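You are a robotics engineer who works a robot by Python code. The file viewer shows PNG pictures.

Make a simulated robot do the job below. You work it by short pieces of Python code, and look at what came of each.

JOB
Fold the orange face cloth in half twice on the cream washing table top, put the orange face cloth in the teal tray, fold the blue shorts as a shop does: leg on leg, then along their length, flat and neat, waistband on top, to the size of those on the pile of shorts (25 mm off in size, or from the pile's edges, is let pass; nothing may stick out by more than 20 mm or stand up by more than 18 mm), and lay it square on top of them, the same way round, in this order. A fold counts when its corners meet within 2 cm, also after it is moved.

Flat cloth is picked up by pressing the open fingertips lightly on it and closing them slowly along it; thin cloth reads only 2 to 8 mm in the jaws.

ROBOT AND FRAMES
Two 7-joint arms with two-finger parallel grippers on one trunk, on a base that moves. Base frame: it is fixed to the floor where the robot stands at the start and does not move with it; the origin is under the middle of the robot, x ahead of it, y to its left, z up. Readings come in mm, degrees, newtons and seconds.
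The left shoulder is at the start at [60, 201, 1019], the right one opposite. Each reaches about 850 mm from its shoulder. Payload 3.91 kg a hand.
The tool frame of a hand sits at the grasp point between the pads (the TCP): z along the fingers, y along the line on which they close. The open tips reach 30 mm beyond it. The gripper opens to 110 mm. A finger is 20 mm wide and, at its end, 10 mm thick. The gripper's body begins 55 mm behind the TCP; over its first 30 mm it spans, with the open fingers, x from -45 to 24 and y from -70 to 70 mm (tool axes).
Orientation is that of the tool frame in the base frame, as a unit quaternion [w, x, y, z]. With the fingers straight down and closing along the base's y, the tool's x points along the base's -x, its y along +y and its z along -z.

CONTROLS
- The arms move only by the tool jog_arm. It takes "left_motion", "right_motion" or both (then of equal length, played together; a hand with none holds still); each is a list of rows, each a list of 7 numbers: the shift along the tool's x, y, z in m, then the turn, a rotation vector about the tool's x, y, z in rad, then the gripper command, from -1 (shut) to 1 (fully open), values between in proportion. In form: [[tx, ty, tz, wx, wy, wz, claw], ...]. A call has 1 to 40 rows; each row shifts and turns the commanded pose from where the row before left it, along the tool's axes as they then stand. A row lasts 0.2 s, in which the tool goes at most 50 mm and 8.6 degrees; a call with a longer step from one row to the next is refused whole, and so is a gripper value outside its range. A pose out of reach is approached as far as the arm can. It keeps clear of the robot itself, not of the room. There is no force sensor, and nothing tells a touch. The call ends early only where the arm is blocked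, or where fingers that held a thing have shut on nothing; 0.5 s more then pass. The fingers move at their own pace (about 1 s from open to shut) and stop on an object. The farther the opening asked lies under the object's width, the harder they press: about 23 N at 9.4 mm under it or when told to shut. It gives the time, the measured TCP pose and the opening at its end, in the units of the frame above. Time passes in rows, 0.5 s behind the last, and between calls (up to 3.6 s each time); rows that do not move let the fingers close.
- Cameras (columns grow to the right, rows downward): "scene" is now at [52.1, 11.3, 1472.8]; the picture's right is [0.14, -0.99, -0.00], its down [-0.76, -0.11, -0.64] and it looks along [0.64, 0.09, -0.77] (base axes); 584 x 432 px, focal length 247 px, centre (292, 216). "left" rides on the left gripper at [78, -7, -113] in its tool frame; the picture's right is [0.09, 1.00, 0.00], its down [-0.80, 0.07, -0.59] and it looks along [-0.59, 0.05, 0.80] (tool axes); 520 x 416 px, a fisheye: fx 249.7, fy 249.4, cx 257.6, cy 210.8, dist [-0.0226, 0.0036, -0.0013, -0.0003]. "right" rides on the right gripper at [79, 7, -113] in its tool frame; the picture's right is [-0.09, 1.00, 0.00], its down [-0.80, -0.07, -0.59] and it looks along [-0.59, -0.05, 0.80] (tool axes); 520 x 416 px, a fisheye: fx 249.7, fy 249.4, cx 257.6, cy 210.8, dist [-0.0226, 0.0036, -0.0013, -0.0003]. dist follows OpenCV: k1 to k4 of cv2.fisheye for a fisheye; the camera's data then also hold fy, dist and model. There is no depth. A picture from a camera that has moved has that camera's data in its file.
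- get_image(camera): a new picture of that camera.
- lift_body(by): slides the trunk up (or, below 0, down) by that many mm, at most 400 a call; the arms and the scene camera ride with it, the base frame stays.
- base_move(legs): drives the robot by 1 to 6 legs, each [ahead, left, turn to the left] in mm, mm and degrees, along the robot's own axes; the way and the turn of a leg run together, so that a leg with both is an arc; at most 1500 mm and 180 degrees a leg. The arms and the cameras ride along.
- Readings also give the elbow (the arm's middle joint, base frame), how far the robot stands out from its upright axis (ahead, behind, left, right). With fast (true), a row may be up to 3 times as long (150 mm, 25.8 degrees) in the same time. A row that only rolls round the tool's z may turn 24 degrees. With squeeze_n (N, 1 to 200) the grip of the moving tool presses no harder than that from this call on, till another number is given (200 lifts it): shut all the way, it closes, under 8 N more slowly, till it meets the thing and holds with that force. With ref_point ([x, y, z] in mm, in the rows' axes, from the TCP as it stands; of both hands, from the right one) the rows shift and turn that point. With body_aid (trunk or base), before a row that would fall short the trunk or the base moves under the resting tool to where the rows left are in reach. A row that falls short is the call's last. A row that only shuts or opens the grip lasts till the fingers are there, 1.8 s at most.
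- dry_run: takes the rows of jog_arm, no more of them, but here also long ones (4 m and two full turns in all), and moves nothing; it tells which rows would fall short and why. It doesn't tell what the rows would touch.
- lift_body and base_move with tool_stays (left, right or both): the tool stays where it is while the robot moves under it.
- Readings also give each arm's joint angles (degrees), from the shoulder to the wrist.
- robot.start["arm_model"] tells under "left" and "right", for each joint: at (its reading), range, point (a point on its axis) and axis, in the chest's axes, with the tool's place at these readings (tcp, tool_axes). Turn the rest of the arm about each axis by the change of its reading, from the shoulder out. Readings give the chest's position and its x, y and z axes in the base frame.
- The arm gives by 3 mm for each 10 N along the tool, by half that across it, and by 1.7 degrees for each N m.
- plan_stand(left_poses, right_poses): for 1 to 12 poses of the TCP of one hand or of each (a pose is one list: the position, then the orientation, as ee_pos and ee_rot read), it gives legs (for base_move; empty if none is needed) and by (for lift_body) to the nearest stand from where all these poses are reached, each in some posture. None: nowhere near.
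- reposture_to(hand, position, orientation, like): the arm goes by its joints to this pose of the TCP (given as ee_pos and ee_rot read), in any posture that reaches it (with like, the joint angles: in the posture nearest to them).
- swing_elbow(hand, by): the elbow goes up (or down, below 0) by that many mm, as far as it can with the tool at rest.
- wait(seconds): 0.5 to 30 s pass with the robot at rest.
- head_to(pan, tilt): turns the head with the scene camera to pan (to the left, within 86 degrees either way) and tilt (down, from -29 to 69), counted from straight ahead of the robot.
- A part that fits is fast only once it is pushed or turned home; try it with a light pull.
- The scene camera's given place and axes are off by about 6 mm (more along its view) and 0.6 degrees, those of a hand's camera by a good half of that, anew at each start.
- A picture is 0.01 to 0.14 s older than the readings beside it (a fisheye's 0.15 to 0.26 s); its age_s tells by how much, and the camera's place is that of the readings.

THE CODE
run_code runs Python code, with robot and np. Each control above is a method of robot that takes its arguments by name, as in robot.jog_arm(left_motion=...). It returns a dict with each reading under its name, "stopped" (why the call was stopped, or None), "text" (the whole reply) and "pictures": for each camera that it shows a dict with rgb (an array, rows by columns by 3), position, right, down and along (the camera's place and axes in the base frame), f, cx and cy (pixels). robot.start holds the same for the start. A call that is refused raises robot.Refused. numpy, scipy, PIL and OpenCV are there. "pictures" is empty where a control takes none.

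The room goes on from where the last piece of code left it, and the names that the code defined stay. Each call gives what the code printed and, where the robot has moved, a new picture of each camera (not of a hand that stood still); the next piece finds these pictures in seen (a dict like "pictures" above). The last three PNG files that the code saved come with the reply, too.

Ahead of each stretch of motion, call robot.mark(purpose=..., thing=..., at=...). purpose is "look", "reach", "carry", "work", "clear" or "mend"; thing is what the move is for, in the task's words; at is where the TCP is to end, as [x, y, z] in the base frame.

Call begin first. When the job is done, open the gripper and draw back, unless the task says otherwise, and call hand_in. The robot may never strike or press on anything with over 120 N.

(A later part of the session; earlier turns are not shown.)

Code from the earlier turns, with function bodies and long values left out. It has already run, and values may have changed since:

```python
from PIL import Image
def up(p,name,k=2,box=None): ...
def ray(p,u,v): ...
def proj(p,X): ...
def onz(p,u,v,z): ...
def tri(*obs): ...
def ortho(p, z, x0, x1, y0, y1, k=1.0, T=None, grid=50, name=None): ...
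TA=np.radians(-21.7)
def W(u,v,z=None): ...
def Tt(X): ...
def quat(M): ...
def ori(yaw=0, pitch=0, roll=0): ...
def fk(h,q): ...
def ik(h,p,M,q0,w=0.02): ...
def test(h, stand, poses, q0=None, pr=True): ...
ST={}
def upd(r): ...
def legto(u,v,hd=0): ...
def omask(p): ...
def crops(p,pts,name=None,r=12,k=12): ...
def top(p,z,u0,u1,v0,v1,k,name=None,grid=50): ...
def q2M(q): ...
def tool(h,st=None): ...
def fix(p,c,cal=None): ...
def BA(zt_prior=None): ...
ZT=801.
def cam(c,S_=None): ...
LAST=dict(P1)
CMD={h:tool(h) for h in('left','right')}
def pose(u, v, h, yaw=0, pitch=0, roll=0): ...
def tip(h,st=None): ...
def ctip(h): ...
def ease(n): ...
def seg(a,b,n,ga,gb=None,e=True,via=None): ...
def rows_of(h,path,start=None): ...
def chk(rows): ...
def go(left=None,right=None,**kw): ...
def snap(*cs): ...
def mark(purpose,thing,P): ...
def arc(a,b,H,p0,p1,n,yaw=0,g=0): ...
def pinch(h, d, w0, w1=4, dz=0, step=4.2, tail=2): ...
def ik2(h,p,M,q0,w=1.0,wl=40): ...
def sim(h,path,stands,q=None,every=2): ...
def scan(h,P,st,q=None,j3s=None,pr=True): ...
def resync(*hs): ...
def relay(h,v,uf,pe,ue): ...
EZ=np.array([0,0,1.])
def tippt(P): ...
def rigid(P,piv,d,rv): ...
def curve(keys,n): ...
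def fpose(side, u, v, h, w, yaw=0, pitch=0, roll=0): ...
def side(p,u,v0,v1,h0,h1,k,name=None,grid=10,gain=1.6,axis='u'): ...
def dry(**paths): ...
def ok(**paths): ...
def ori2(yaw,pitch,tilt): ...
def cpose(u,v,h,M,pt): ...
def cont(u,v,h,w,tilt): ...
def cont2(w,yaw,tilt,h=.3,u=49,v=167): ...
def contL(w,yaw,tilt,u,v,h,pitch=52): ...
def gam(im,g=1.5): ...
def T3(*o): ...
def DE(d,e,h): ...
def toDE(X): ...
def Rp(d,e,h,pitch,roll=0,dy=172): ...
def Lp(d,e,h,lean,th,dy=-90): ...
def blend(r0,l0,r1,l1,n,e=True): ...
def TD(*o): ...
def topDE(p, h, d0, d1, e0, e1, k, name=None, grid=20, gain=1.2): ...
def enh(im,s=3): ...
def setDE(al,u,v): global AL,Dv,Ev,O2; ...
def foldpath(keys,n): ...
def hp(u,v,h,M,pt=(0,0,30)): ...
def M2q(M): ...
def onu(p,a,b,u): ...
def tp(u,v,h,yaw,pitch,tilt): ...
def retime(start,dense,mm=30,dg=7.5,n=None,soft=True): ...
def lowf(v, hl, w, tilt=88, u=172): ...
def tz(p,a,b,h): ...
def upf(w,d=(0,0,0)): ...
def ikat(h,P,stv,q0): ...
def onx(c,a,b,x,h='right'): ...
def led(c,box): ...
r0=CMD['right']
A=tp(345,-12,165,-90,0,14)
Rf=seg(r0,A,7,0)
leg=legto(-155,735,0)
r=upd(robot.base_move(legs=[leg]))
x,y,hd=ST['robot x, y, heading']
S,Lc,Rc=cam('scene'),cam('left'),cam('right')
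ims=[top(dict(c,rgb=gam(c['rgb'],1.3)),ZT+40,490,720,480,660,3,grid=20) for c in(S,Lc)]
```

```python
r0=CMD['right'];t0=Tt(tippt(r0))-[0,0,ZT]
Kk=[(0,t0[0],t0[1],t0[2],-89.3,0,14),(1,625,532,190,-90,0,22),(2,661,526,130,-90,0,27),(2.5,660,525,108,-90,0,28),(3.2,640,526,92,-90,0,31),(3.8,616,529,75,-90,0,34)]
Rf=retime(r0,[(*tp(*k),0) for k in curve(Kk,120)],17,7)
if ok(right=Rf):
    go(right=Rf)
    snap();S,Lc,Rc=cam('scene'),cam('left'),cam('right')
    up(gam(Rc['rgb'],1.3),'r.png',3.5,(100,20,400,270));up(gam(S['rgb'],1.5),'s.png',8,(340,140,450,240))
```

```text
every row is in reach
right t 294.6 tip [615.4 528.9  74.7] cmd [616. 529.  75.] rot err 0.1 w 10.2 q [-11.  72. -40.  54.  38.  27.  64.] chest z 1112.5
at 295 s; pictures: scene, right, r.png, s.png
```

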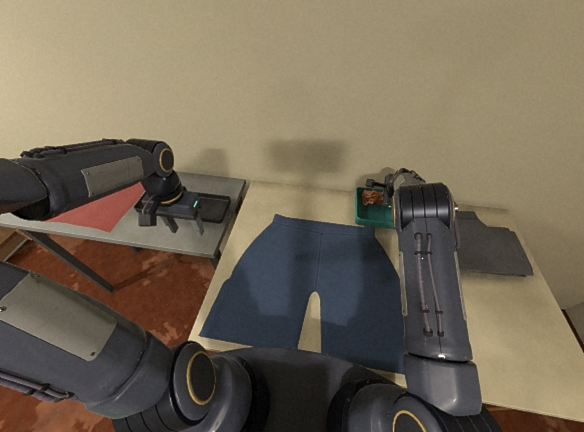

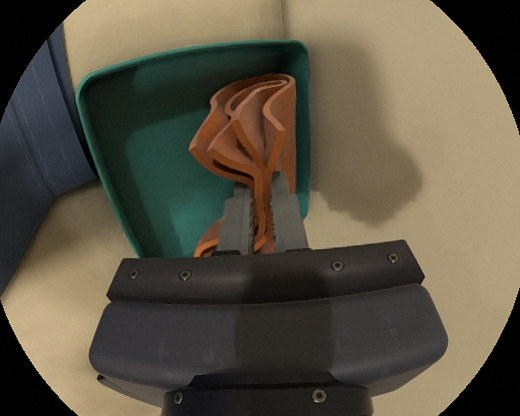

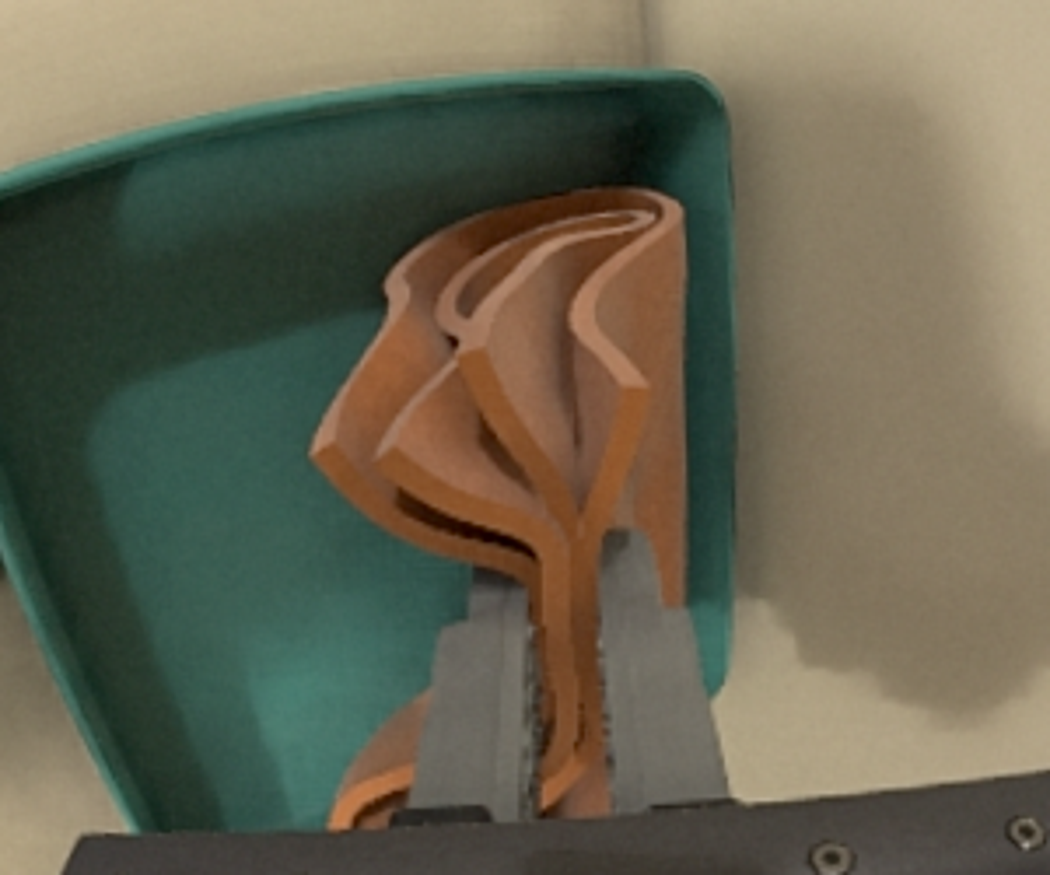

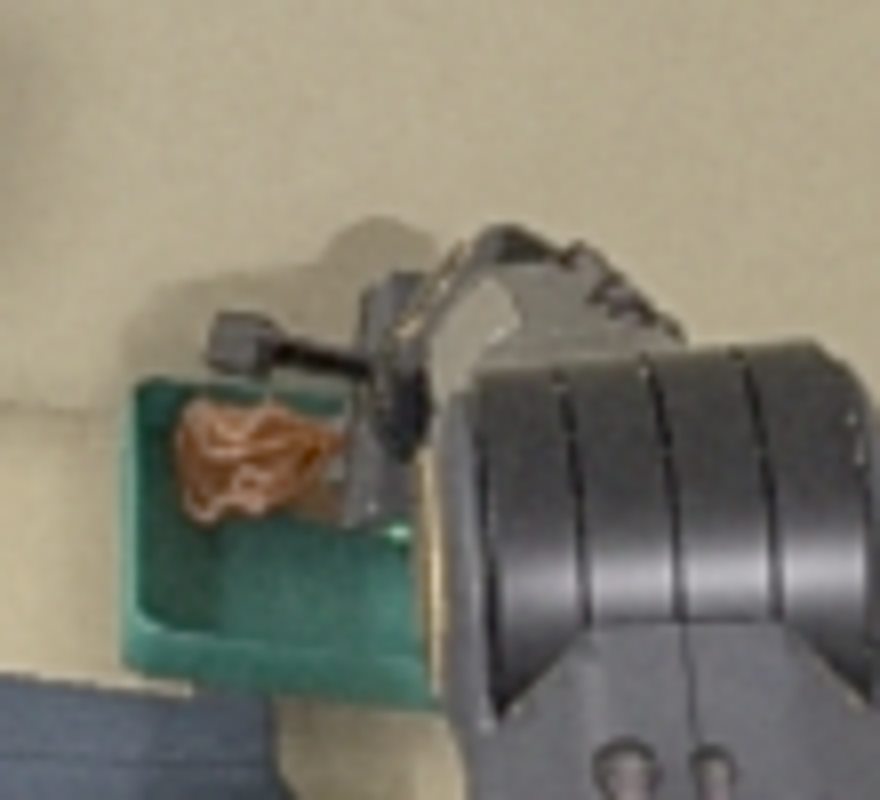

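```python
print([tz(Rc,295,78,h) for h in(12,20,28)])
r0=CMD['right']
Kk=[(0,616,529,75,-90,0,34),(1,592,538,54,-90,0,35),(2,575,545,36,-90,0,35),(2.8,567,545,21,-90,0,35)]
Rf=retime(r0,[(*tp(*k),0) for k in curve(Kk,60)],11,7)
if ok(right=Rf):
    go(right=Rf)
    snap();S,Lc,Rc=cam('scene'),cam('left'),cam('right')
    up(gam(Rc['rgb'],1.3),'r.png',3,(80,0,440,270));up(gam(S['rgb'],1.5),'s.png',8,(340,150,450,250))
```

```text
[array([703.2, 587.7,  12. ]), array([696. , 588.9,  20. ]), array([688.8, 590. ,  28. ])]
every row is in reach
right t 297.1 tip [567.4 545.2  21.6] cmd [567. 545.  21.] rot err 0.3 w 10.2 q [ -9.  69. -29.  69.  40.  10.  54.] chest z 1112.5
at 297 s; pictures: scene, right, r.png, s.png
```

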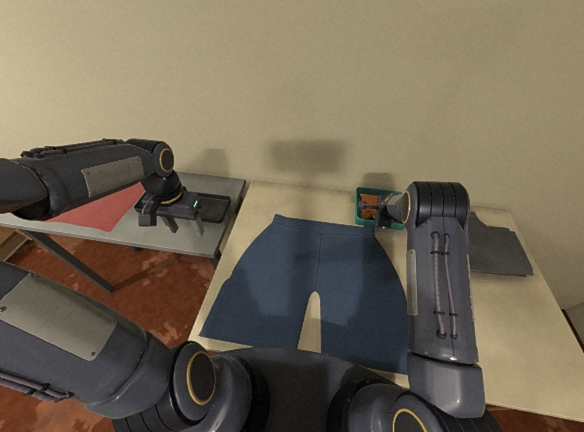

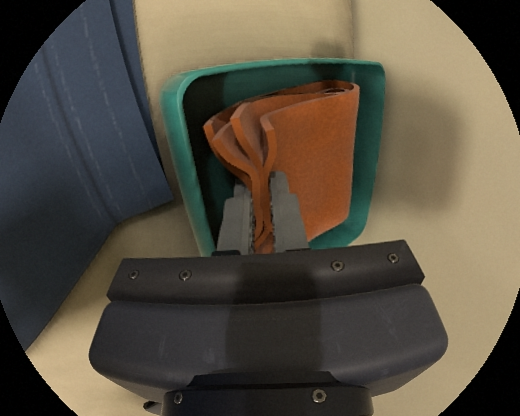

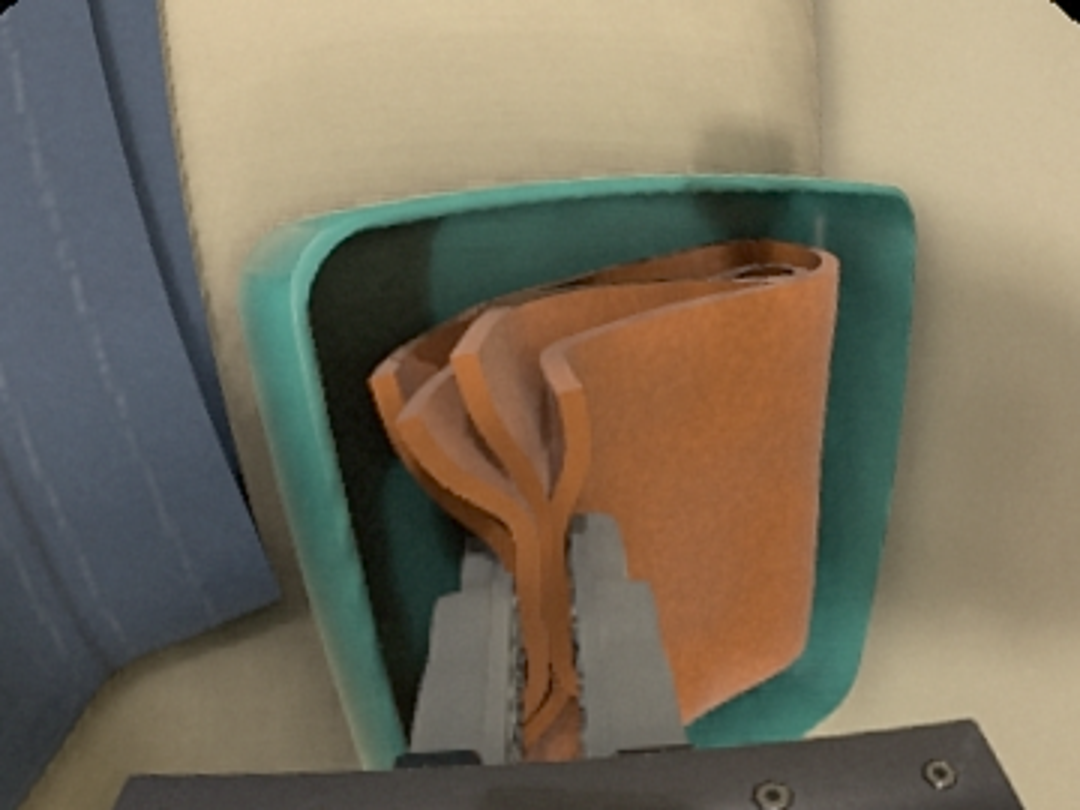

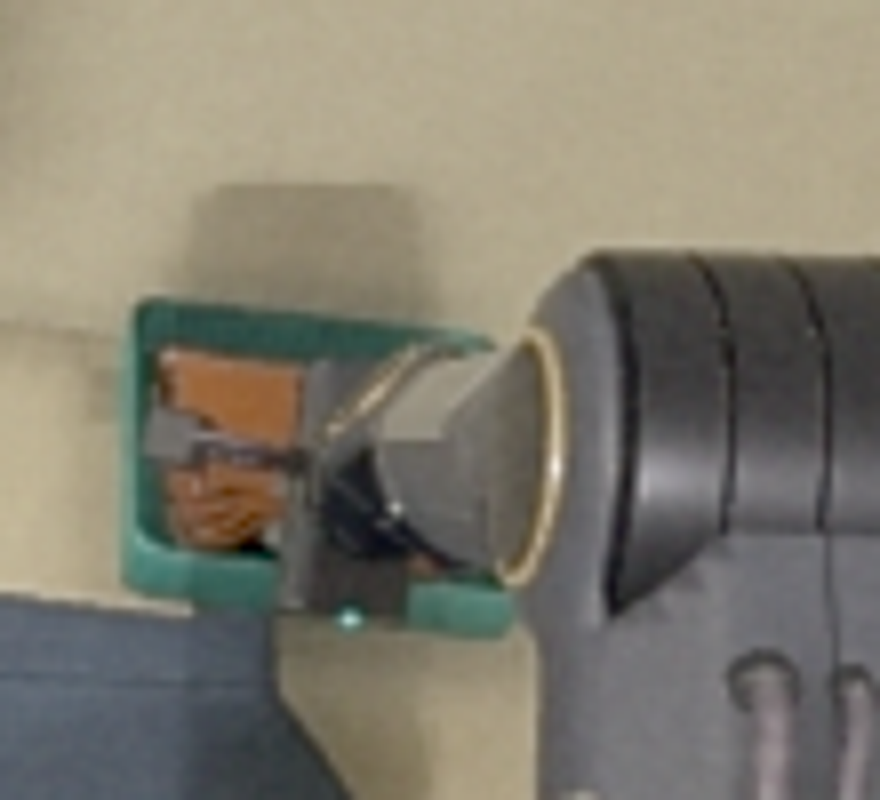

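```python
F=CMD['right']
def rel(w,back,upp=0): return (F[0]+F[1][:,1]*(w-10)/2-F[1][:,2]*back+upp*EZ,F[1],w)
Rf=[rel(20,0),rel(34,0),rel(34,8),rel(34,20),rel(34,34),rel(34,48)]
Rf+=seg(Rf[-1][:2],tp(545,505,100,-90,0,25),4,34,40)
if ok(right=Rf):
    mark('clear','orange face cloth',Rf[-1][0])
    go(right=Rf)
    snap();S,Lc,Rc=cam('scene'),cam('left'),cam('right')
    up(gam(Rc['rgb'],1.4),'r.png',4,(130,20,390,270));up(gam(S['rgb'],1.5),'s.png',8,(340,150,450,250))
    top(dict(Rc,rgb=gam(Rc['rgb'],1.4)),ZT+12,500,710,420,640,4,'t.png',grid=20)
```

```text
every row is in reach
right t 299.7 tip [544.7 504.3 100.4] cmd [545. 505. 100.] rot err 0.3 w 39.2 q [-14.  62. -42.  67.  34.  34.  62.] chest z 1112.5
at 300 s; pictures: scene, right, r.png, s.png, t.png
```

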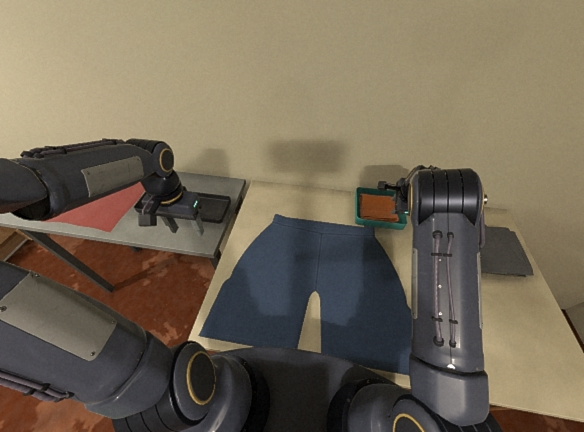

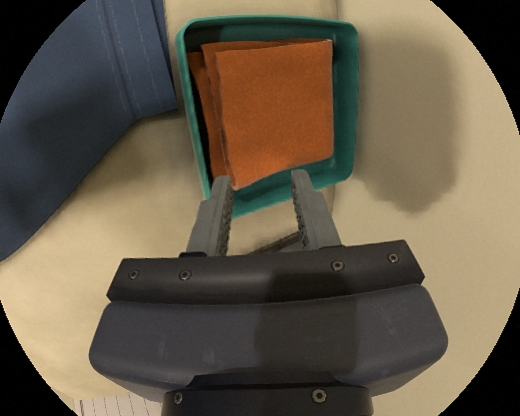

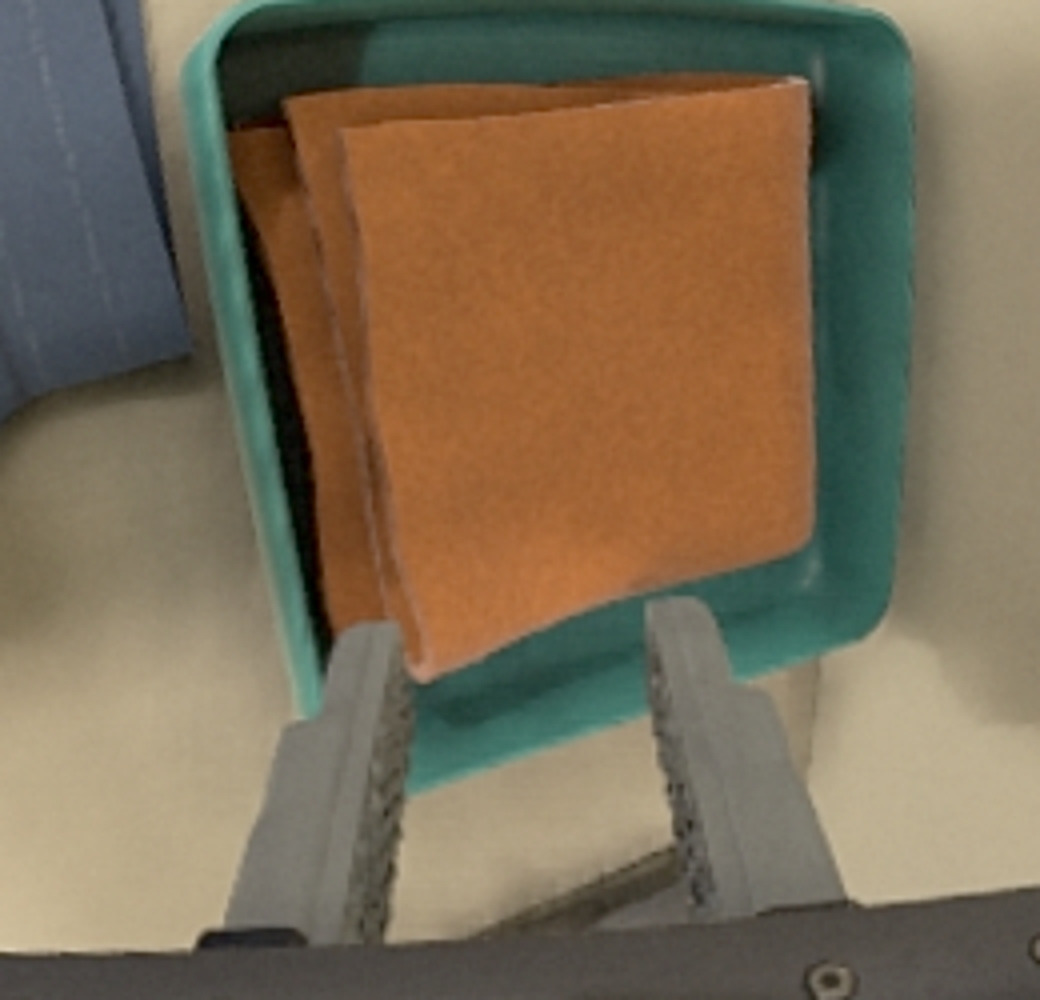

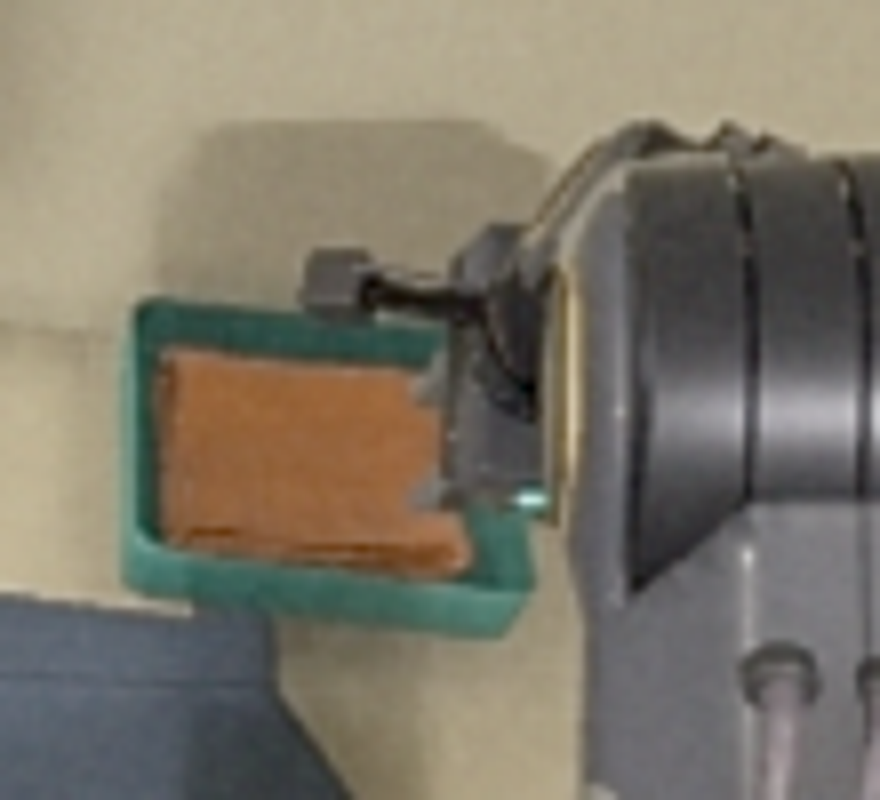

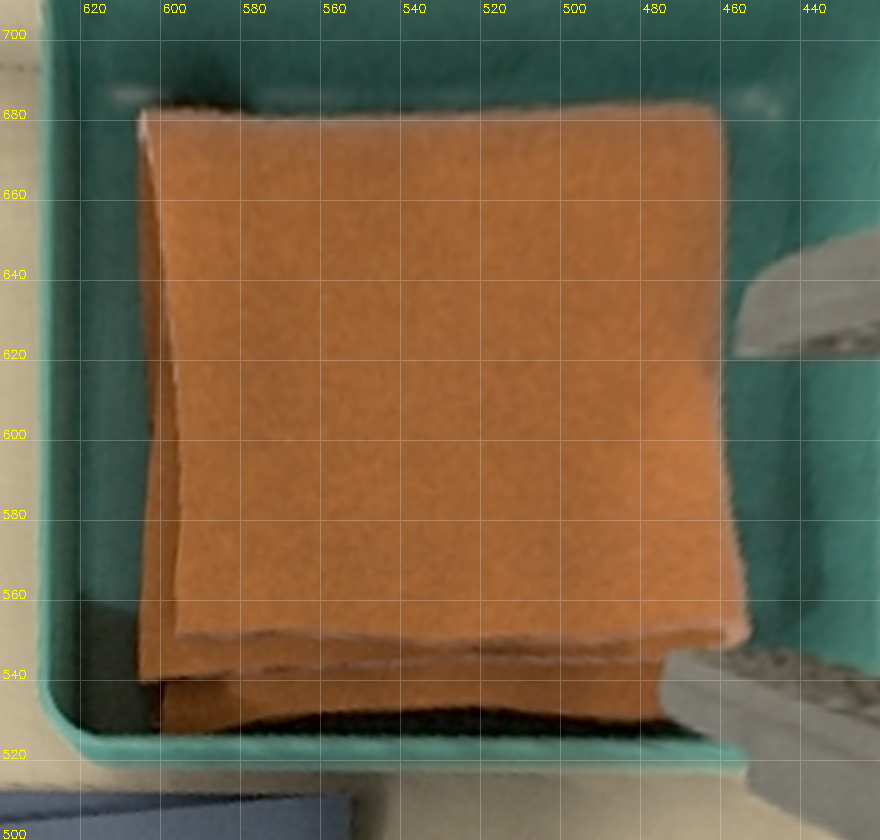

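```python
P14=dict(LAST)
r0=CMD['right'];A=tp(578,510,52,-90,0,14)
Rf=seg(r0,A,5,40,44)
if ok(right=Rf):
    mark('mend','orange face cloth',A)
    go(right=Rf)
    snap();S,Lc,Rc=cam('scene'),cam('left'),cam('right');P15=dict(LAST)
    up(gam(Rc['rgb'],1.5),'r.png',4,(130,0,390,270))
    up(gam(P14['right']['rgb'],1.5),'r0.png',6,(170,25,270,215))
    top(dict(Rc,rgb=gam(Rc['rgb'],1.5)),ZT+12,500,710,420,640,4,'t.png',grid=20);print(Tt(Rc['position'])-[0,0,ZT])
```

```text
every row is in reach
right t 301.1 tip [578.3 509.6  52.1] cmd [578. 510.  52.] rot err 0.3 w 43.2 q [ -6.  78. -46.  36.  30.  57.  75.] chest z 1112.5
[547.6 595.2 192.2]
at 301 s; pictures: scene, right, r.png, r0.png, t.png
```

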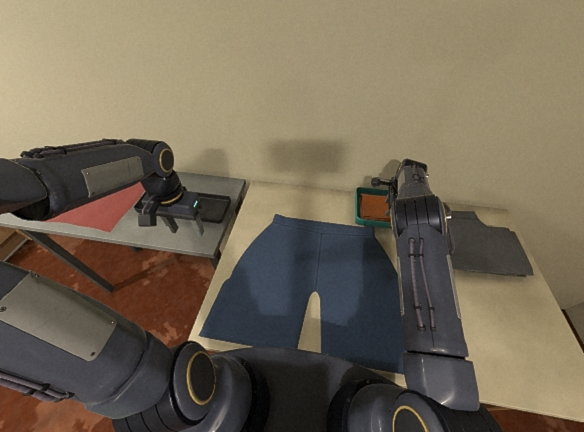

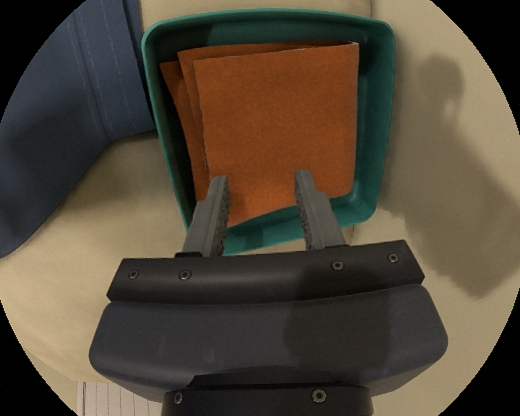

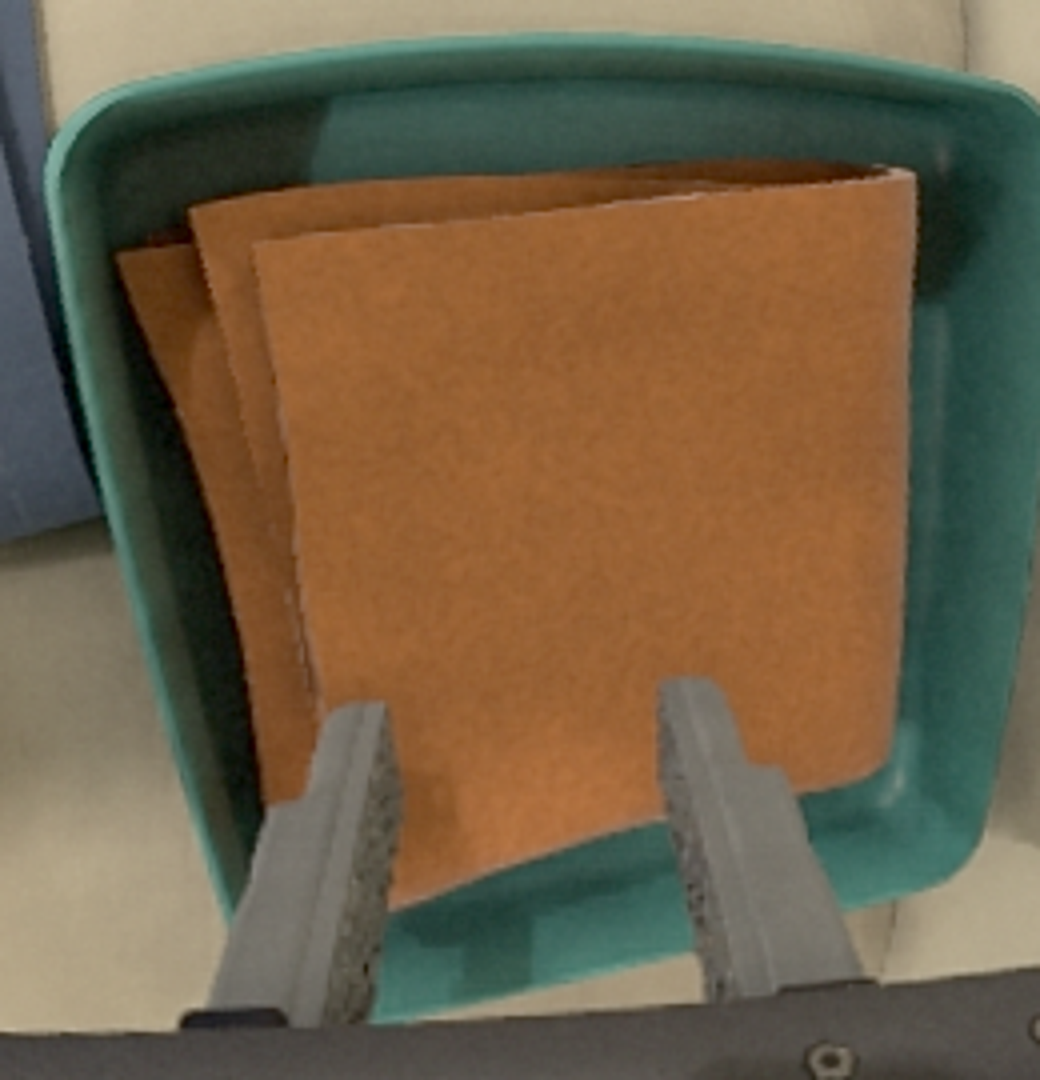

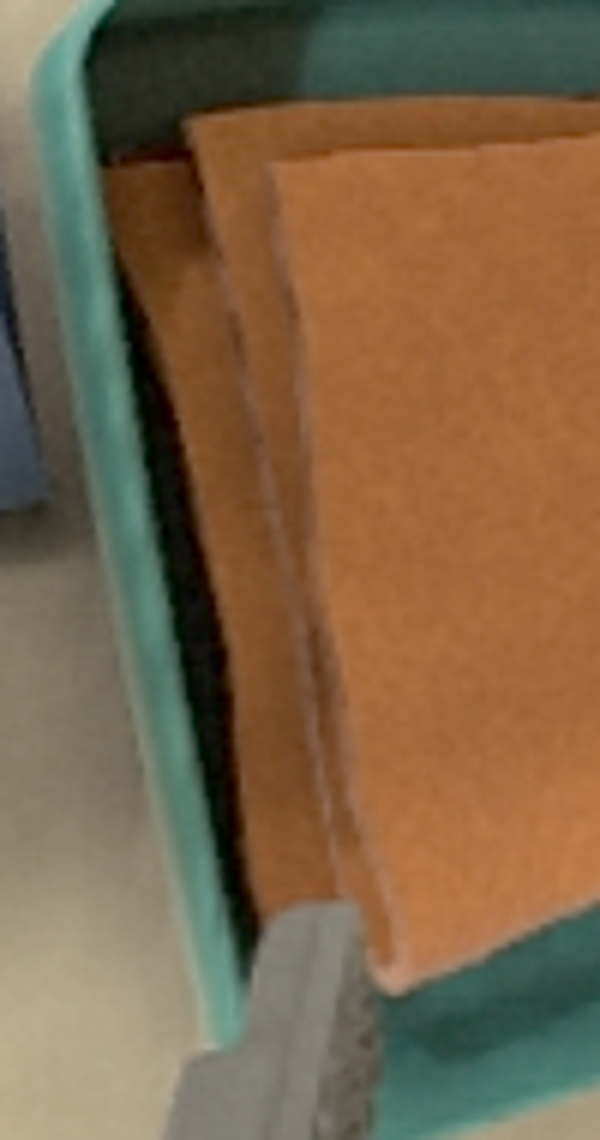

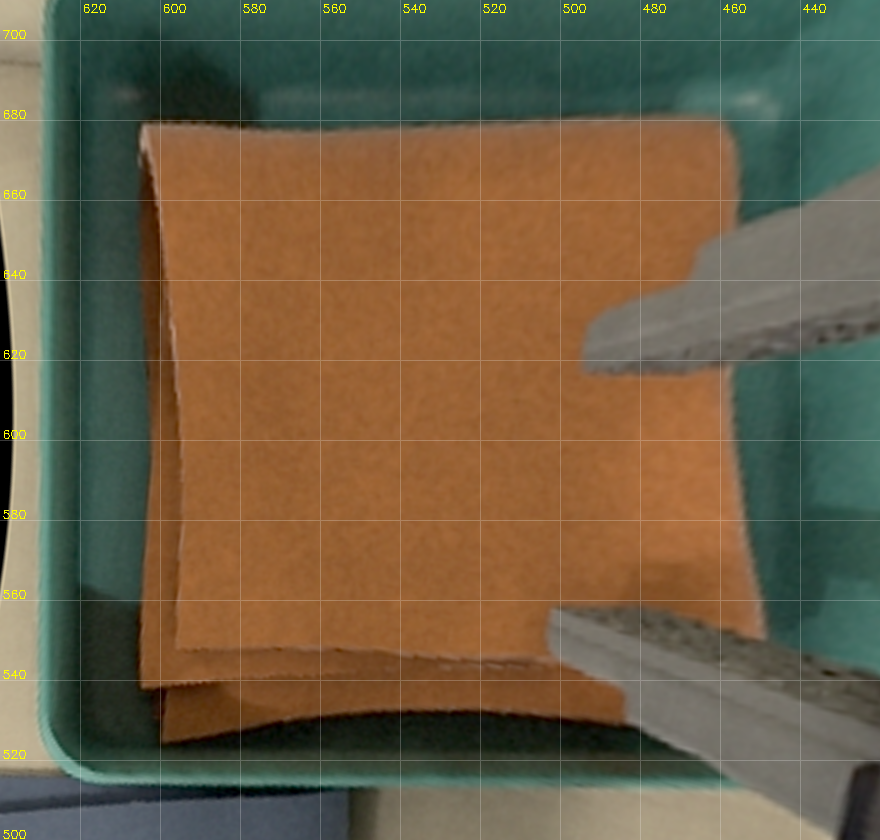

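```python
R4=cam('right',P14);R5=cam('right',P15)
print('L4',T3((R4,215.3,52),(R5,193.3,60.3)))
print('L3',T3((R4,201.2,45),(R5,177.5,52.3)))
print('L2',[tz(R5,159.3,64,h) for h in(6,9,12)], 'L1?',tz(R5,167,60,5))
print('crease L',T3((R4,331.5,40),(R5,358,43.5)))
print('tube top',T3((R4,236,190),(cam('scene',P14),340+468/8,150+555/8)))
# edge heights by matching the two views along v
for nm,q in(('L4 mid',(170+330/6,25+640/6)),('L3 mid',(170+305/6,25+650/6)),('L2 mid',(170+230/6,25+660/6))): print(nm,[tz(R4,*q,h) for h in(8,14,20,26)])
for nm,q in(('L4 mid',(130+304/4,600/4)),('L3 mid',(130+292/4,600/4)),('L2 mid',(130+236/4,620/4))): print(nm,[tz(R5,*q,h) for h in(8,14,20,26)])
print('rim',[tz(R4,130+255/4,20+420/4,h) for h in(36,40,44,48)],[tz(R5,130+110/4,530/4,h) for h in(36,40,44,48)])
```

```text
L4 (array([547.9, 596.1,  23.9]), [0.2, 0.2])
L3 (array([538.5, 604.3,  18. ]), [0.1, 0.1])
L2 [array([523.8, 599.3,   6. ]), array([524.2, 599.2,   9. ]), array([524.6, 599.1,  12. ])] L1? [529.6 600.9   5. ]
crease L (array([661.6, 603. ,  34.7]), [0.1, 0.1])
tube top (array([546.9, 463.5,  29.9]), [0.8, 0.8])
L4 mid [array([551.1, 518.1,   8. ]), array([549.4, 520. ,  14. ]), array([547.7, 521.9,  20. ]), array([546. , 523.8,  26. ])]
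L3 mid [array([546.7, 517.5,   8. ]), array([545.1, 519.4,  14. ]), array([543.6, 521.3,  20. ]), array([542. , 523.2,  26. ])]
L2 mid [array([534.4, 519. ,   8. ]), array([533.1, 520.9,  14. ]), array([531.9, 522.8,  20. ]), array([530.6, 524.6,  26. ])]
L4 mid [array([545.9, 525.8,   8. ]), array([546. , 528.1,  14. ]), array([546. , 530.3,  20. ]), array([546.1, 532.6,  26. ])]
L3 mid [array([543.6, 526.3,   8. ]), array([543.8, 528.6,  14. ]), array([543.9, 530.8,  20. ]), array([544. , 533.1,  26. ])]
L2 mid [array([532.1, 524.8,   8. ]), array([532.6, 527. ,  14. ]), array([533.1, 529.3,  20. ]), array([533.6, 531.6,  26. ])]
rim [array([518.2, 539.3,  36. ]), array([517.5, 540.3,  40. ]), array([516.9, 541.3,  44. ]), array([516.3, 542.4,  48. ])] [array([517.7, 555.8,  36. ]), array([518.5, 556.8,  40. ]), array([519.3, 557.8,  44. ]), array([520. , 558.8,  48. ])]
at 301 s; pictures: none, as the robot has not moved
```

```python
r0=CMD['right'];A=pose(672,532,46,0,36);B=pose(672,532,20,0,36);C=pose(654,532,20,0,36);D_=pose(640,532,55,0,36)
Rf=retime(r0,seg(r0,A,40,44,84,e=False,via=W(600,520,ZT+105)),25,8)+seg(A,B,4,84)+seg(B,C,7,84)
if ok(right=Rf):
    mark('mend','orange face cloth',C)
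    go(right=Rf)
    snap();S,Lc,Rc=cam('scene'),cam('left'),cam('right')
    up(gam(Rc['rgb'],1.5),'r.png',2.5,(40,0,480,270))
    top(dict(Rc,rgb=gam(Rc['rgb'],1.5)),ZT+18,500,710,420,640,4,'t.png',grid=20);print(Tt(Rc['position'])-[0,0,ZT])
    up(gam(S['rgb'],1.5),'s.png',8,(340,150,450,250))
```

```text
every row is in reach
right t 306.1 tip [655.1 531.9  20.6] cmd [654. 532.  20.] rot err 0.2 w 82.5 q [ -2.  82. -30.  36.  19.  27. -13.] chest z 1113.7
[502.5 536.7  92.8]
at 306 s; pictures: scene, right, r.png, t.png, s.png
```

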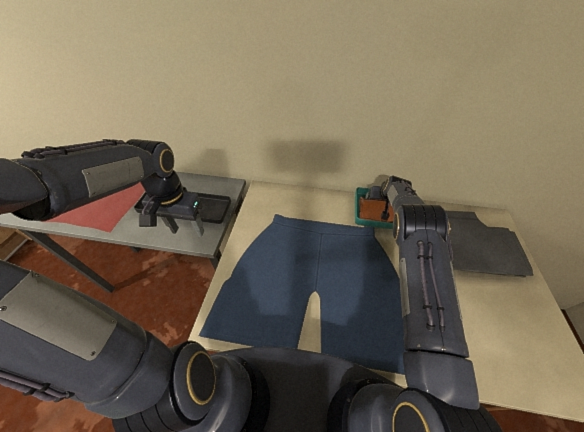

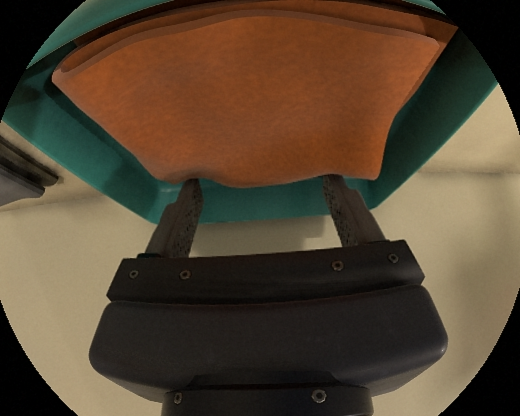

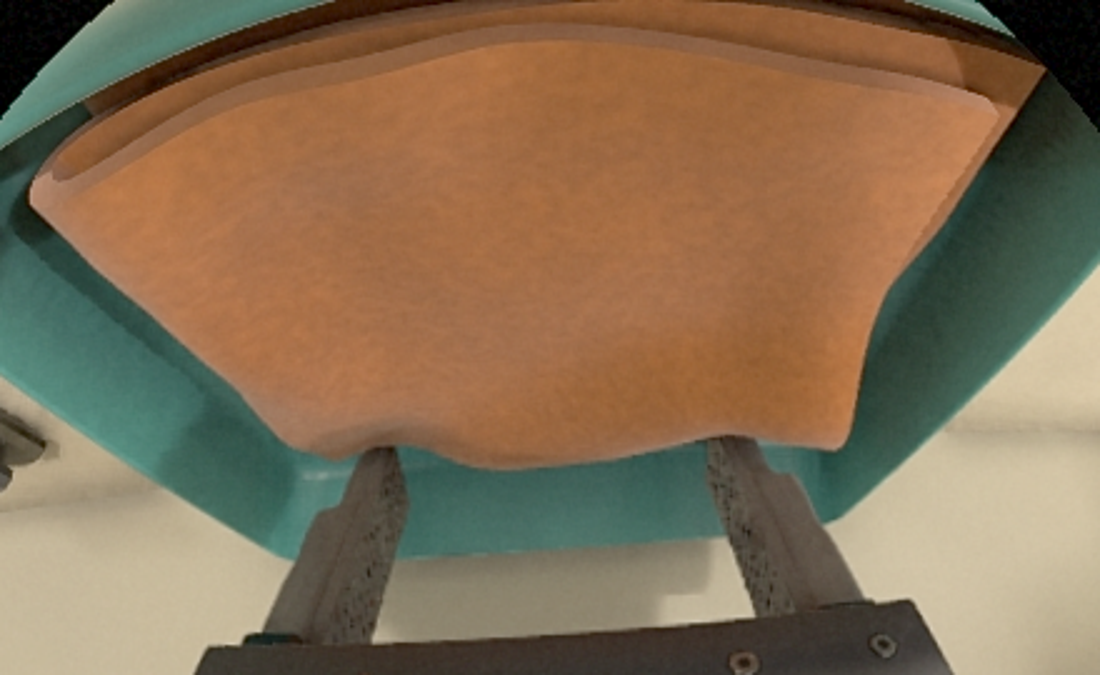

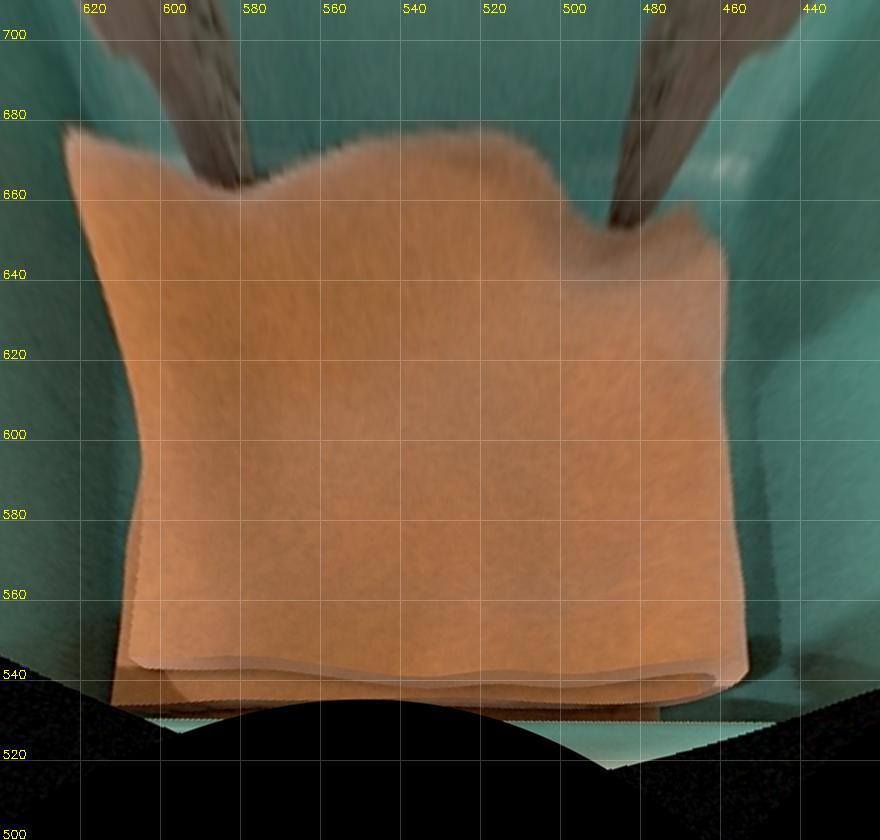

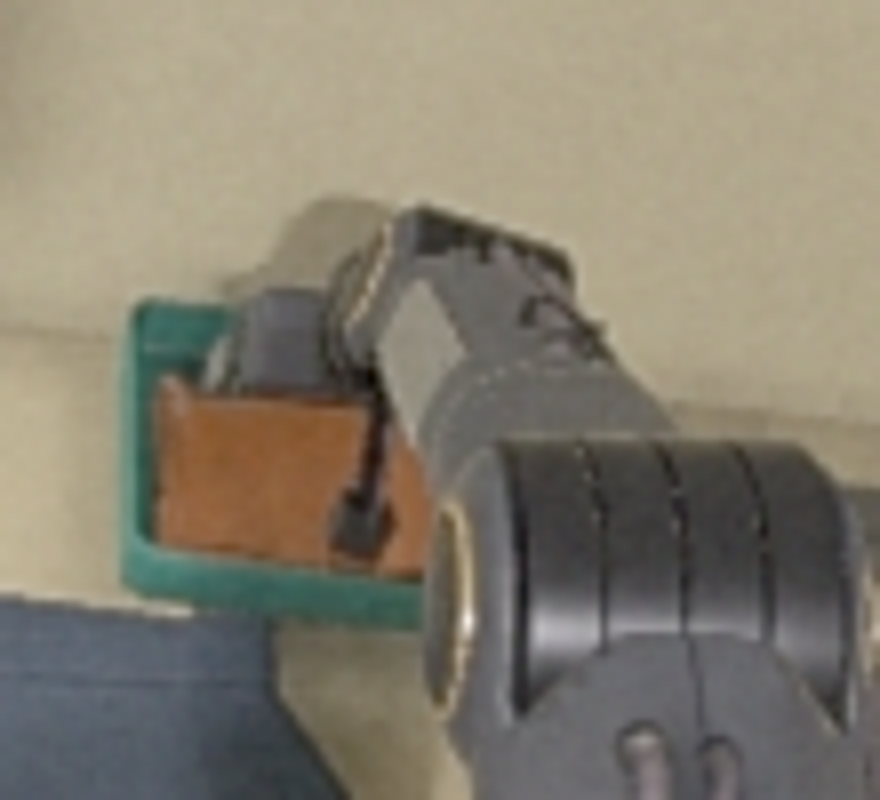

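```python
r0=CMD['right'];A=pose(660,532,42,0,33);B=pose(630,532,78,0,20)
Rf=seg(r0,A,3,84)+seg(A,B,4,84)
if ok(right=Rf):
    go(right=Rf)
    snap();S,Lc,Rc=cam('scene'),cam('left'),cam('right');P16=dict(LAST)
    up(gam(Rc['rgb'],1.5),'r.png',4,(120,0,420,220))
    top(dict(Rc,rgb=gam(Rc['rgb'],1.5)),ZT+18,500,710,420,640,4,'t.png',grid=20);print(Tt(Rc['position'])-[0,0,ZT])
```

```text
every row is in reach
right t 308.3 tip [631.  531.8  77.9] cmd [630. 532.  78.] rot err 0.2 w 82.5 q [ -0.  84. -34.  15.  16.  62.  -6.] chest z 1113.7
[502.7 536.5 187.4]
at 308 s; pictures: scene, right, r.png, t.png
```

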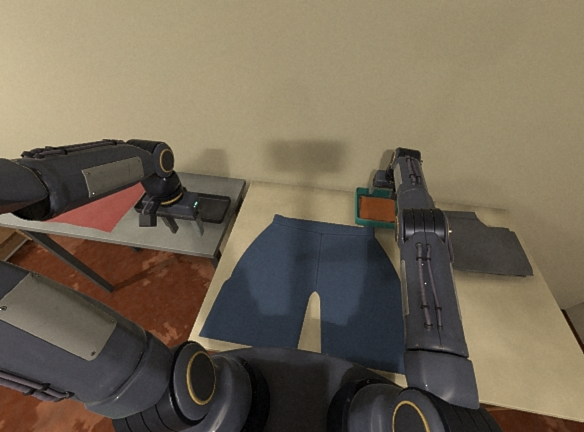

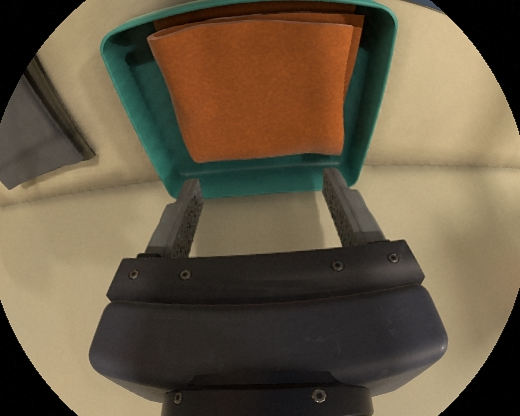

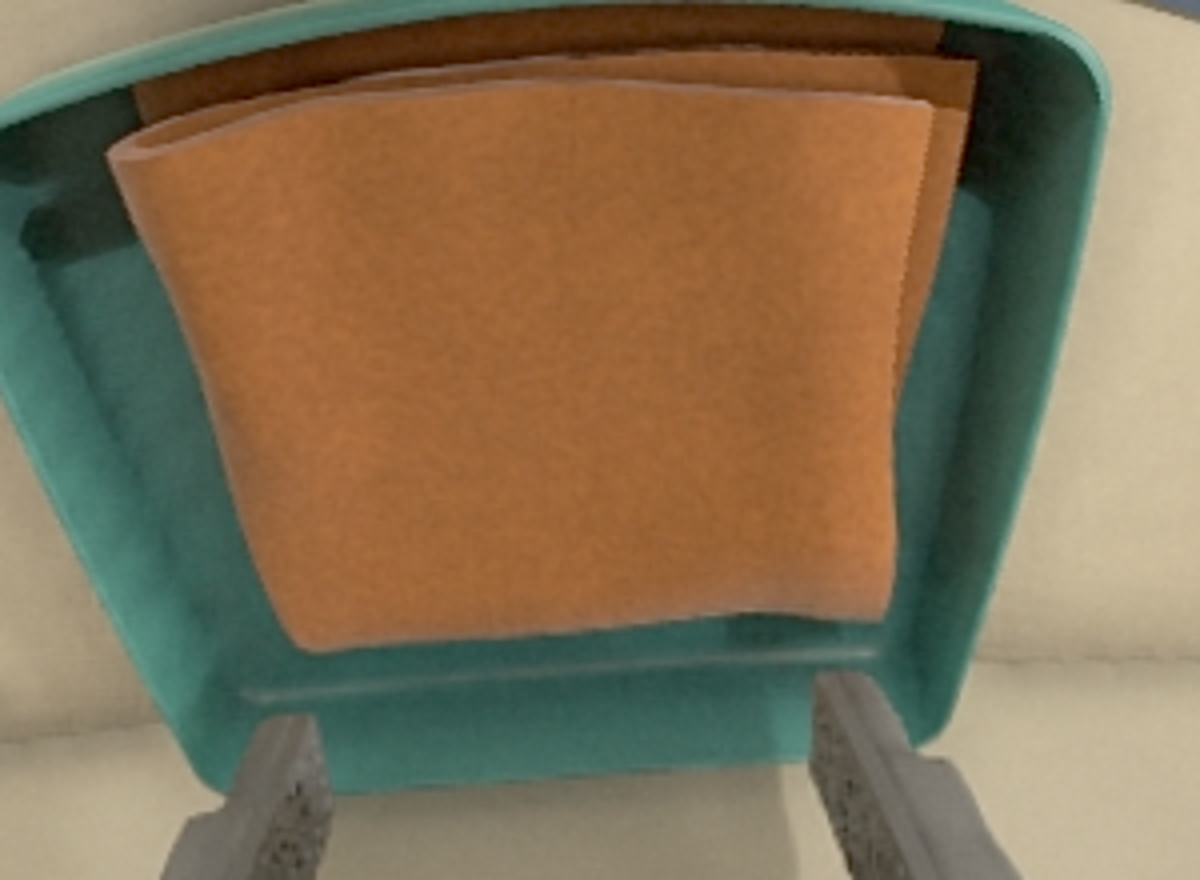

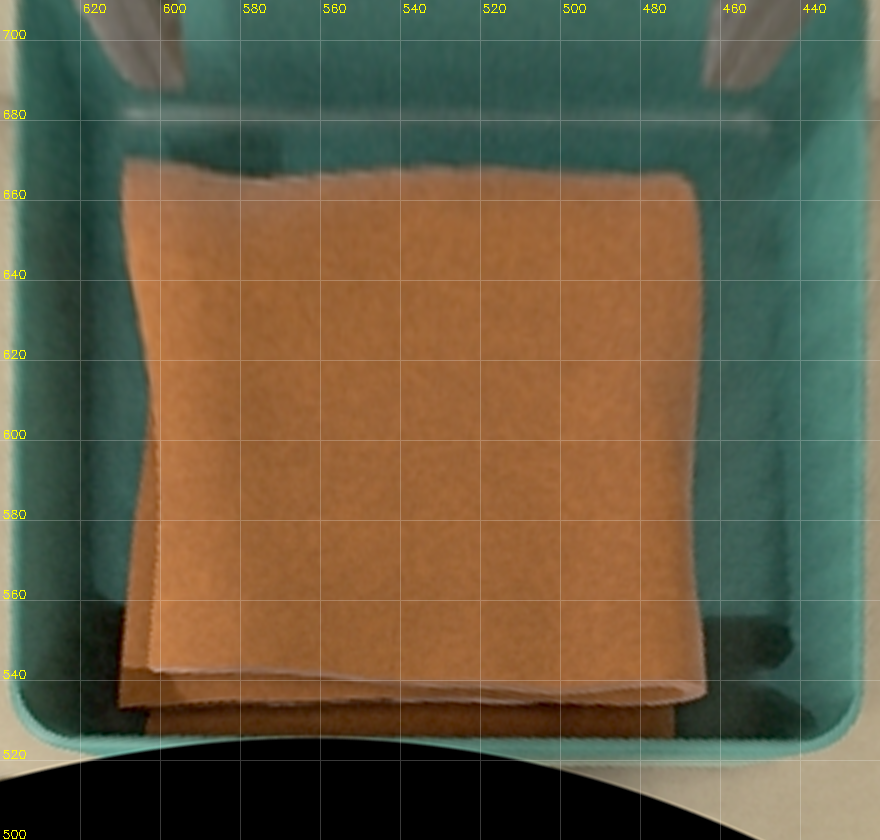

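```python
r0=CMD['right'];A=tp(562,500,58,-90,0,12)
Rf=retime(r0,seg(r0,A,40,84,70,e=False,via=W(570,520,ZT+110)),25,8)
if ok(right=Rf):
    go(right=Rf)
    snap();S,Lc,Rc=cam('scene'),cam('left'),cam('right');P17=dict(LAST)
    up(gam(Rc['rgb'],1.6),'r.png',4,(130,0,400,260))
    top(dict(Rc,rgb=gam(Rc['rgb'],1.6)),ZT+15,500,710,420,640,4,'t.png',grid=20);print(Tt(Rc['position'])-[0,0,ZT])
```

```text
every row is in reach
right t 311.3 tip [561.8 499.1  57.9] cmd [562. 500.  58.] rot err 0.1 w 70.5 q [ -6.  75. -43.  40.  27.  57.  74.] chest z 1113.7
[535.7 583.6 199.7]
at 311 s; pictures: scene, right, r.png, t.png
```

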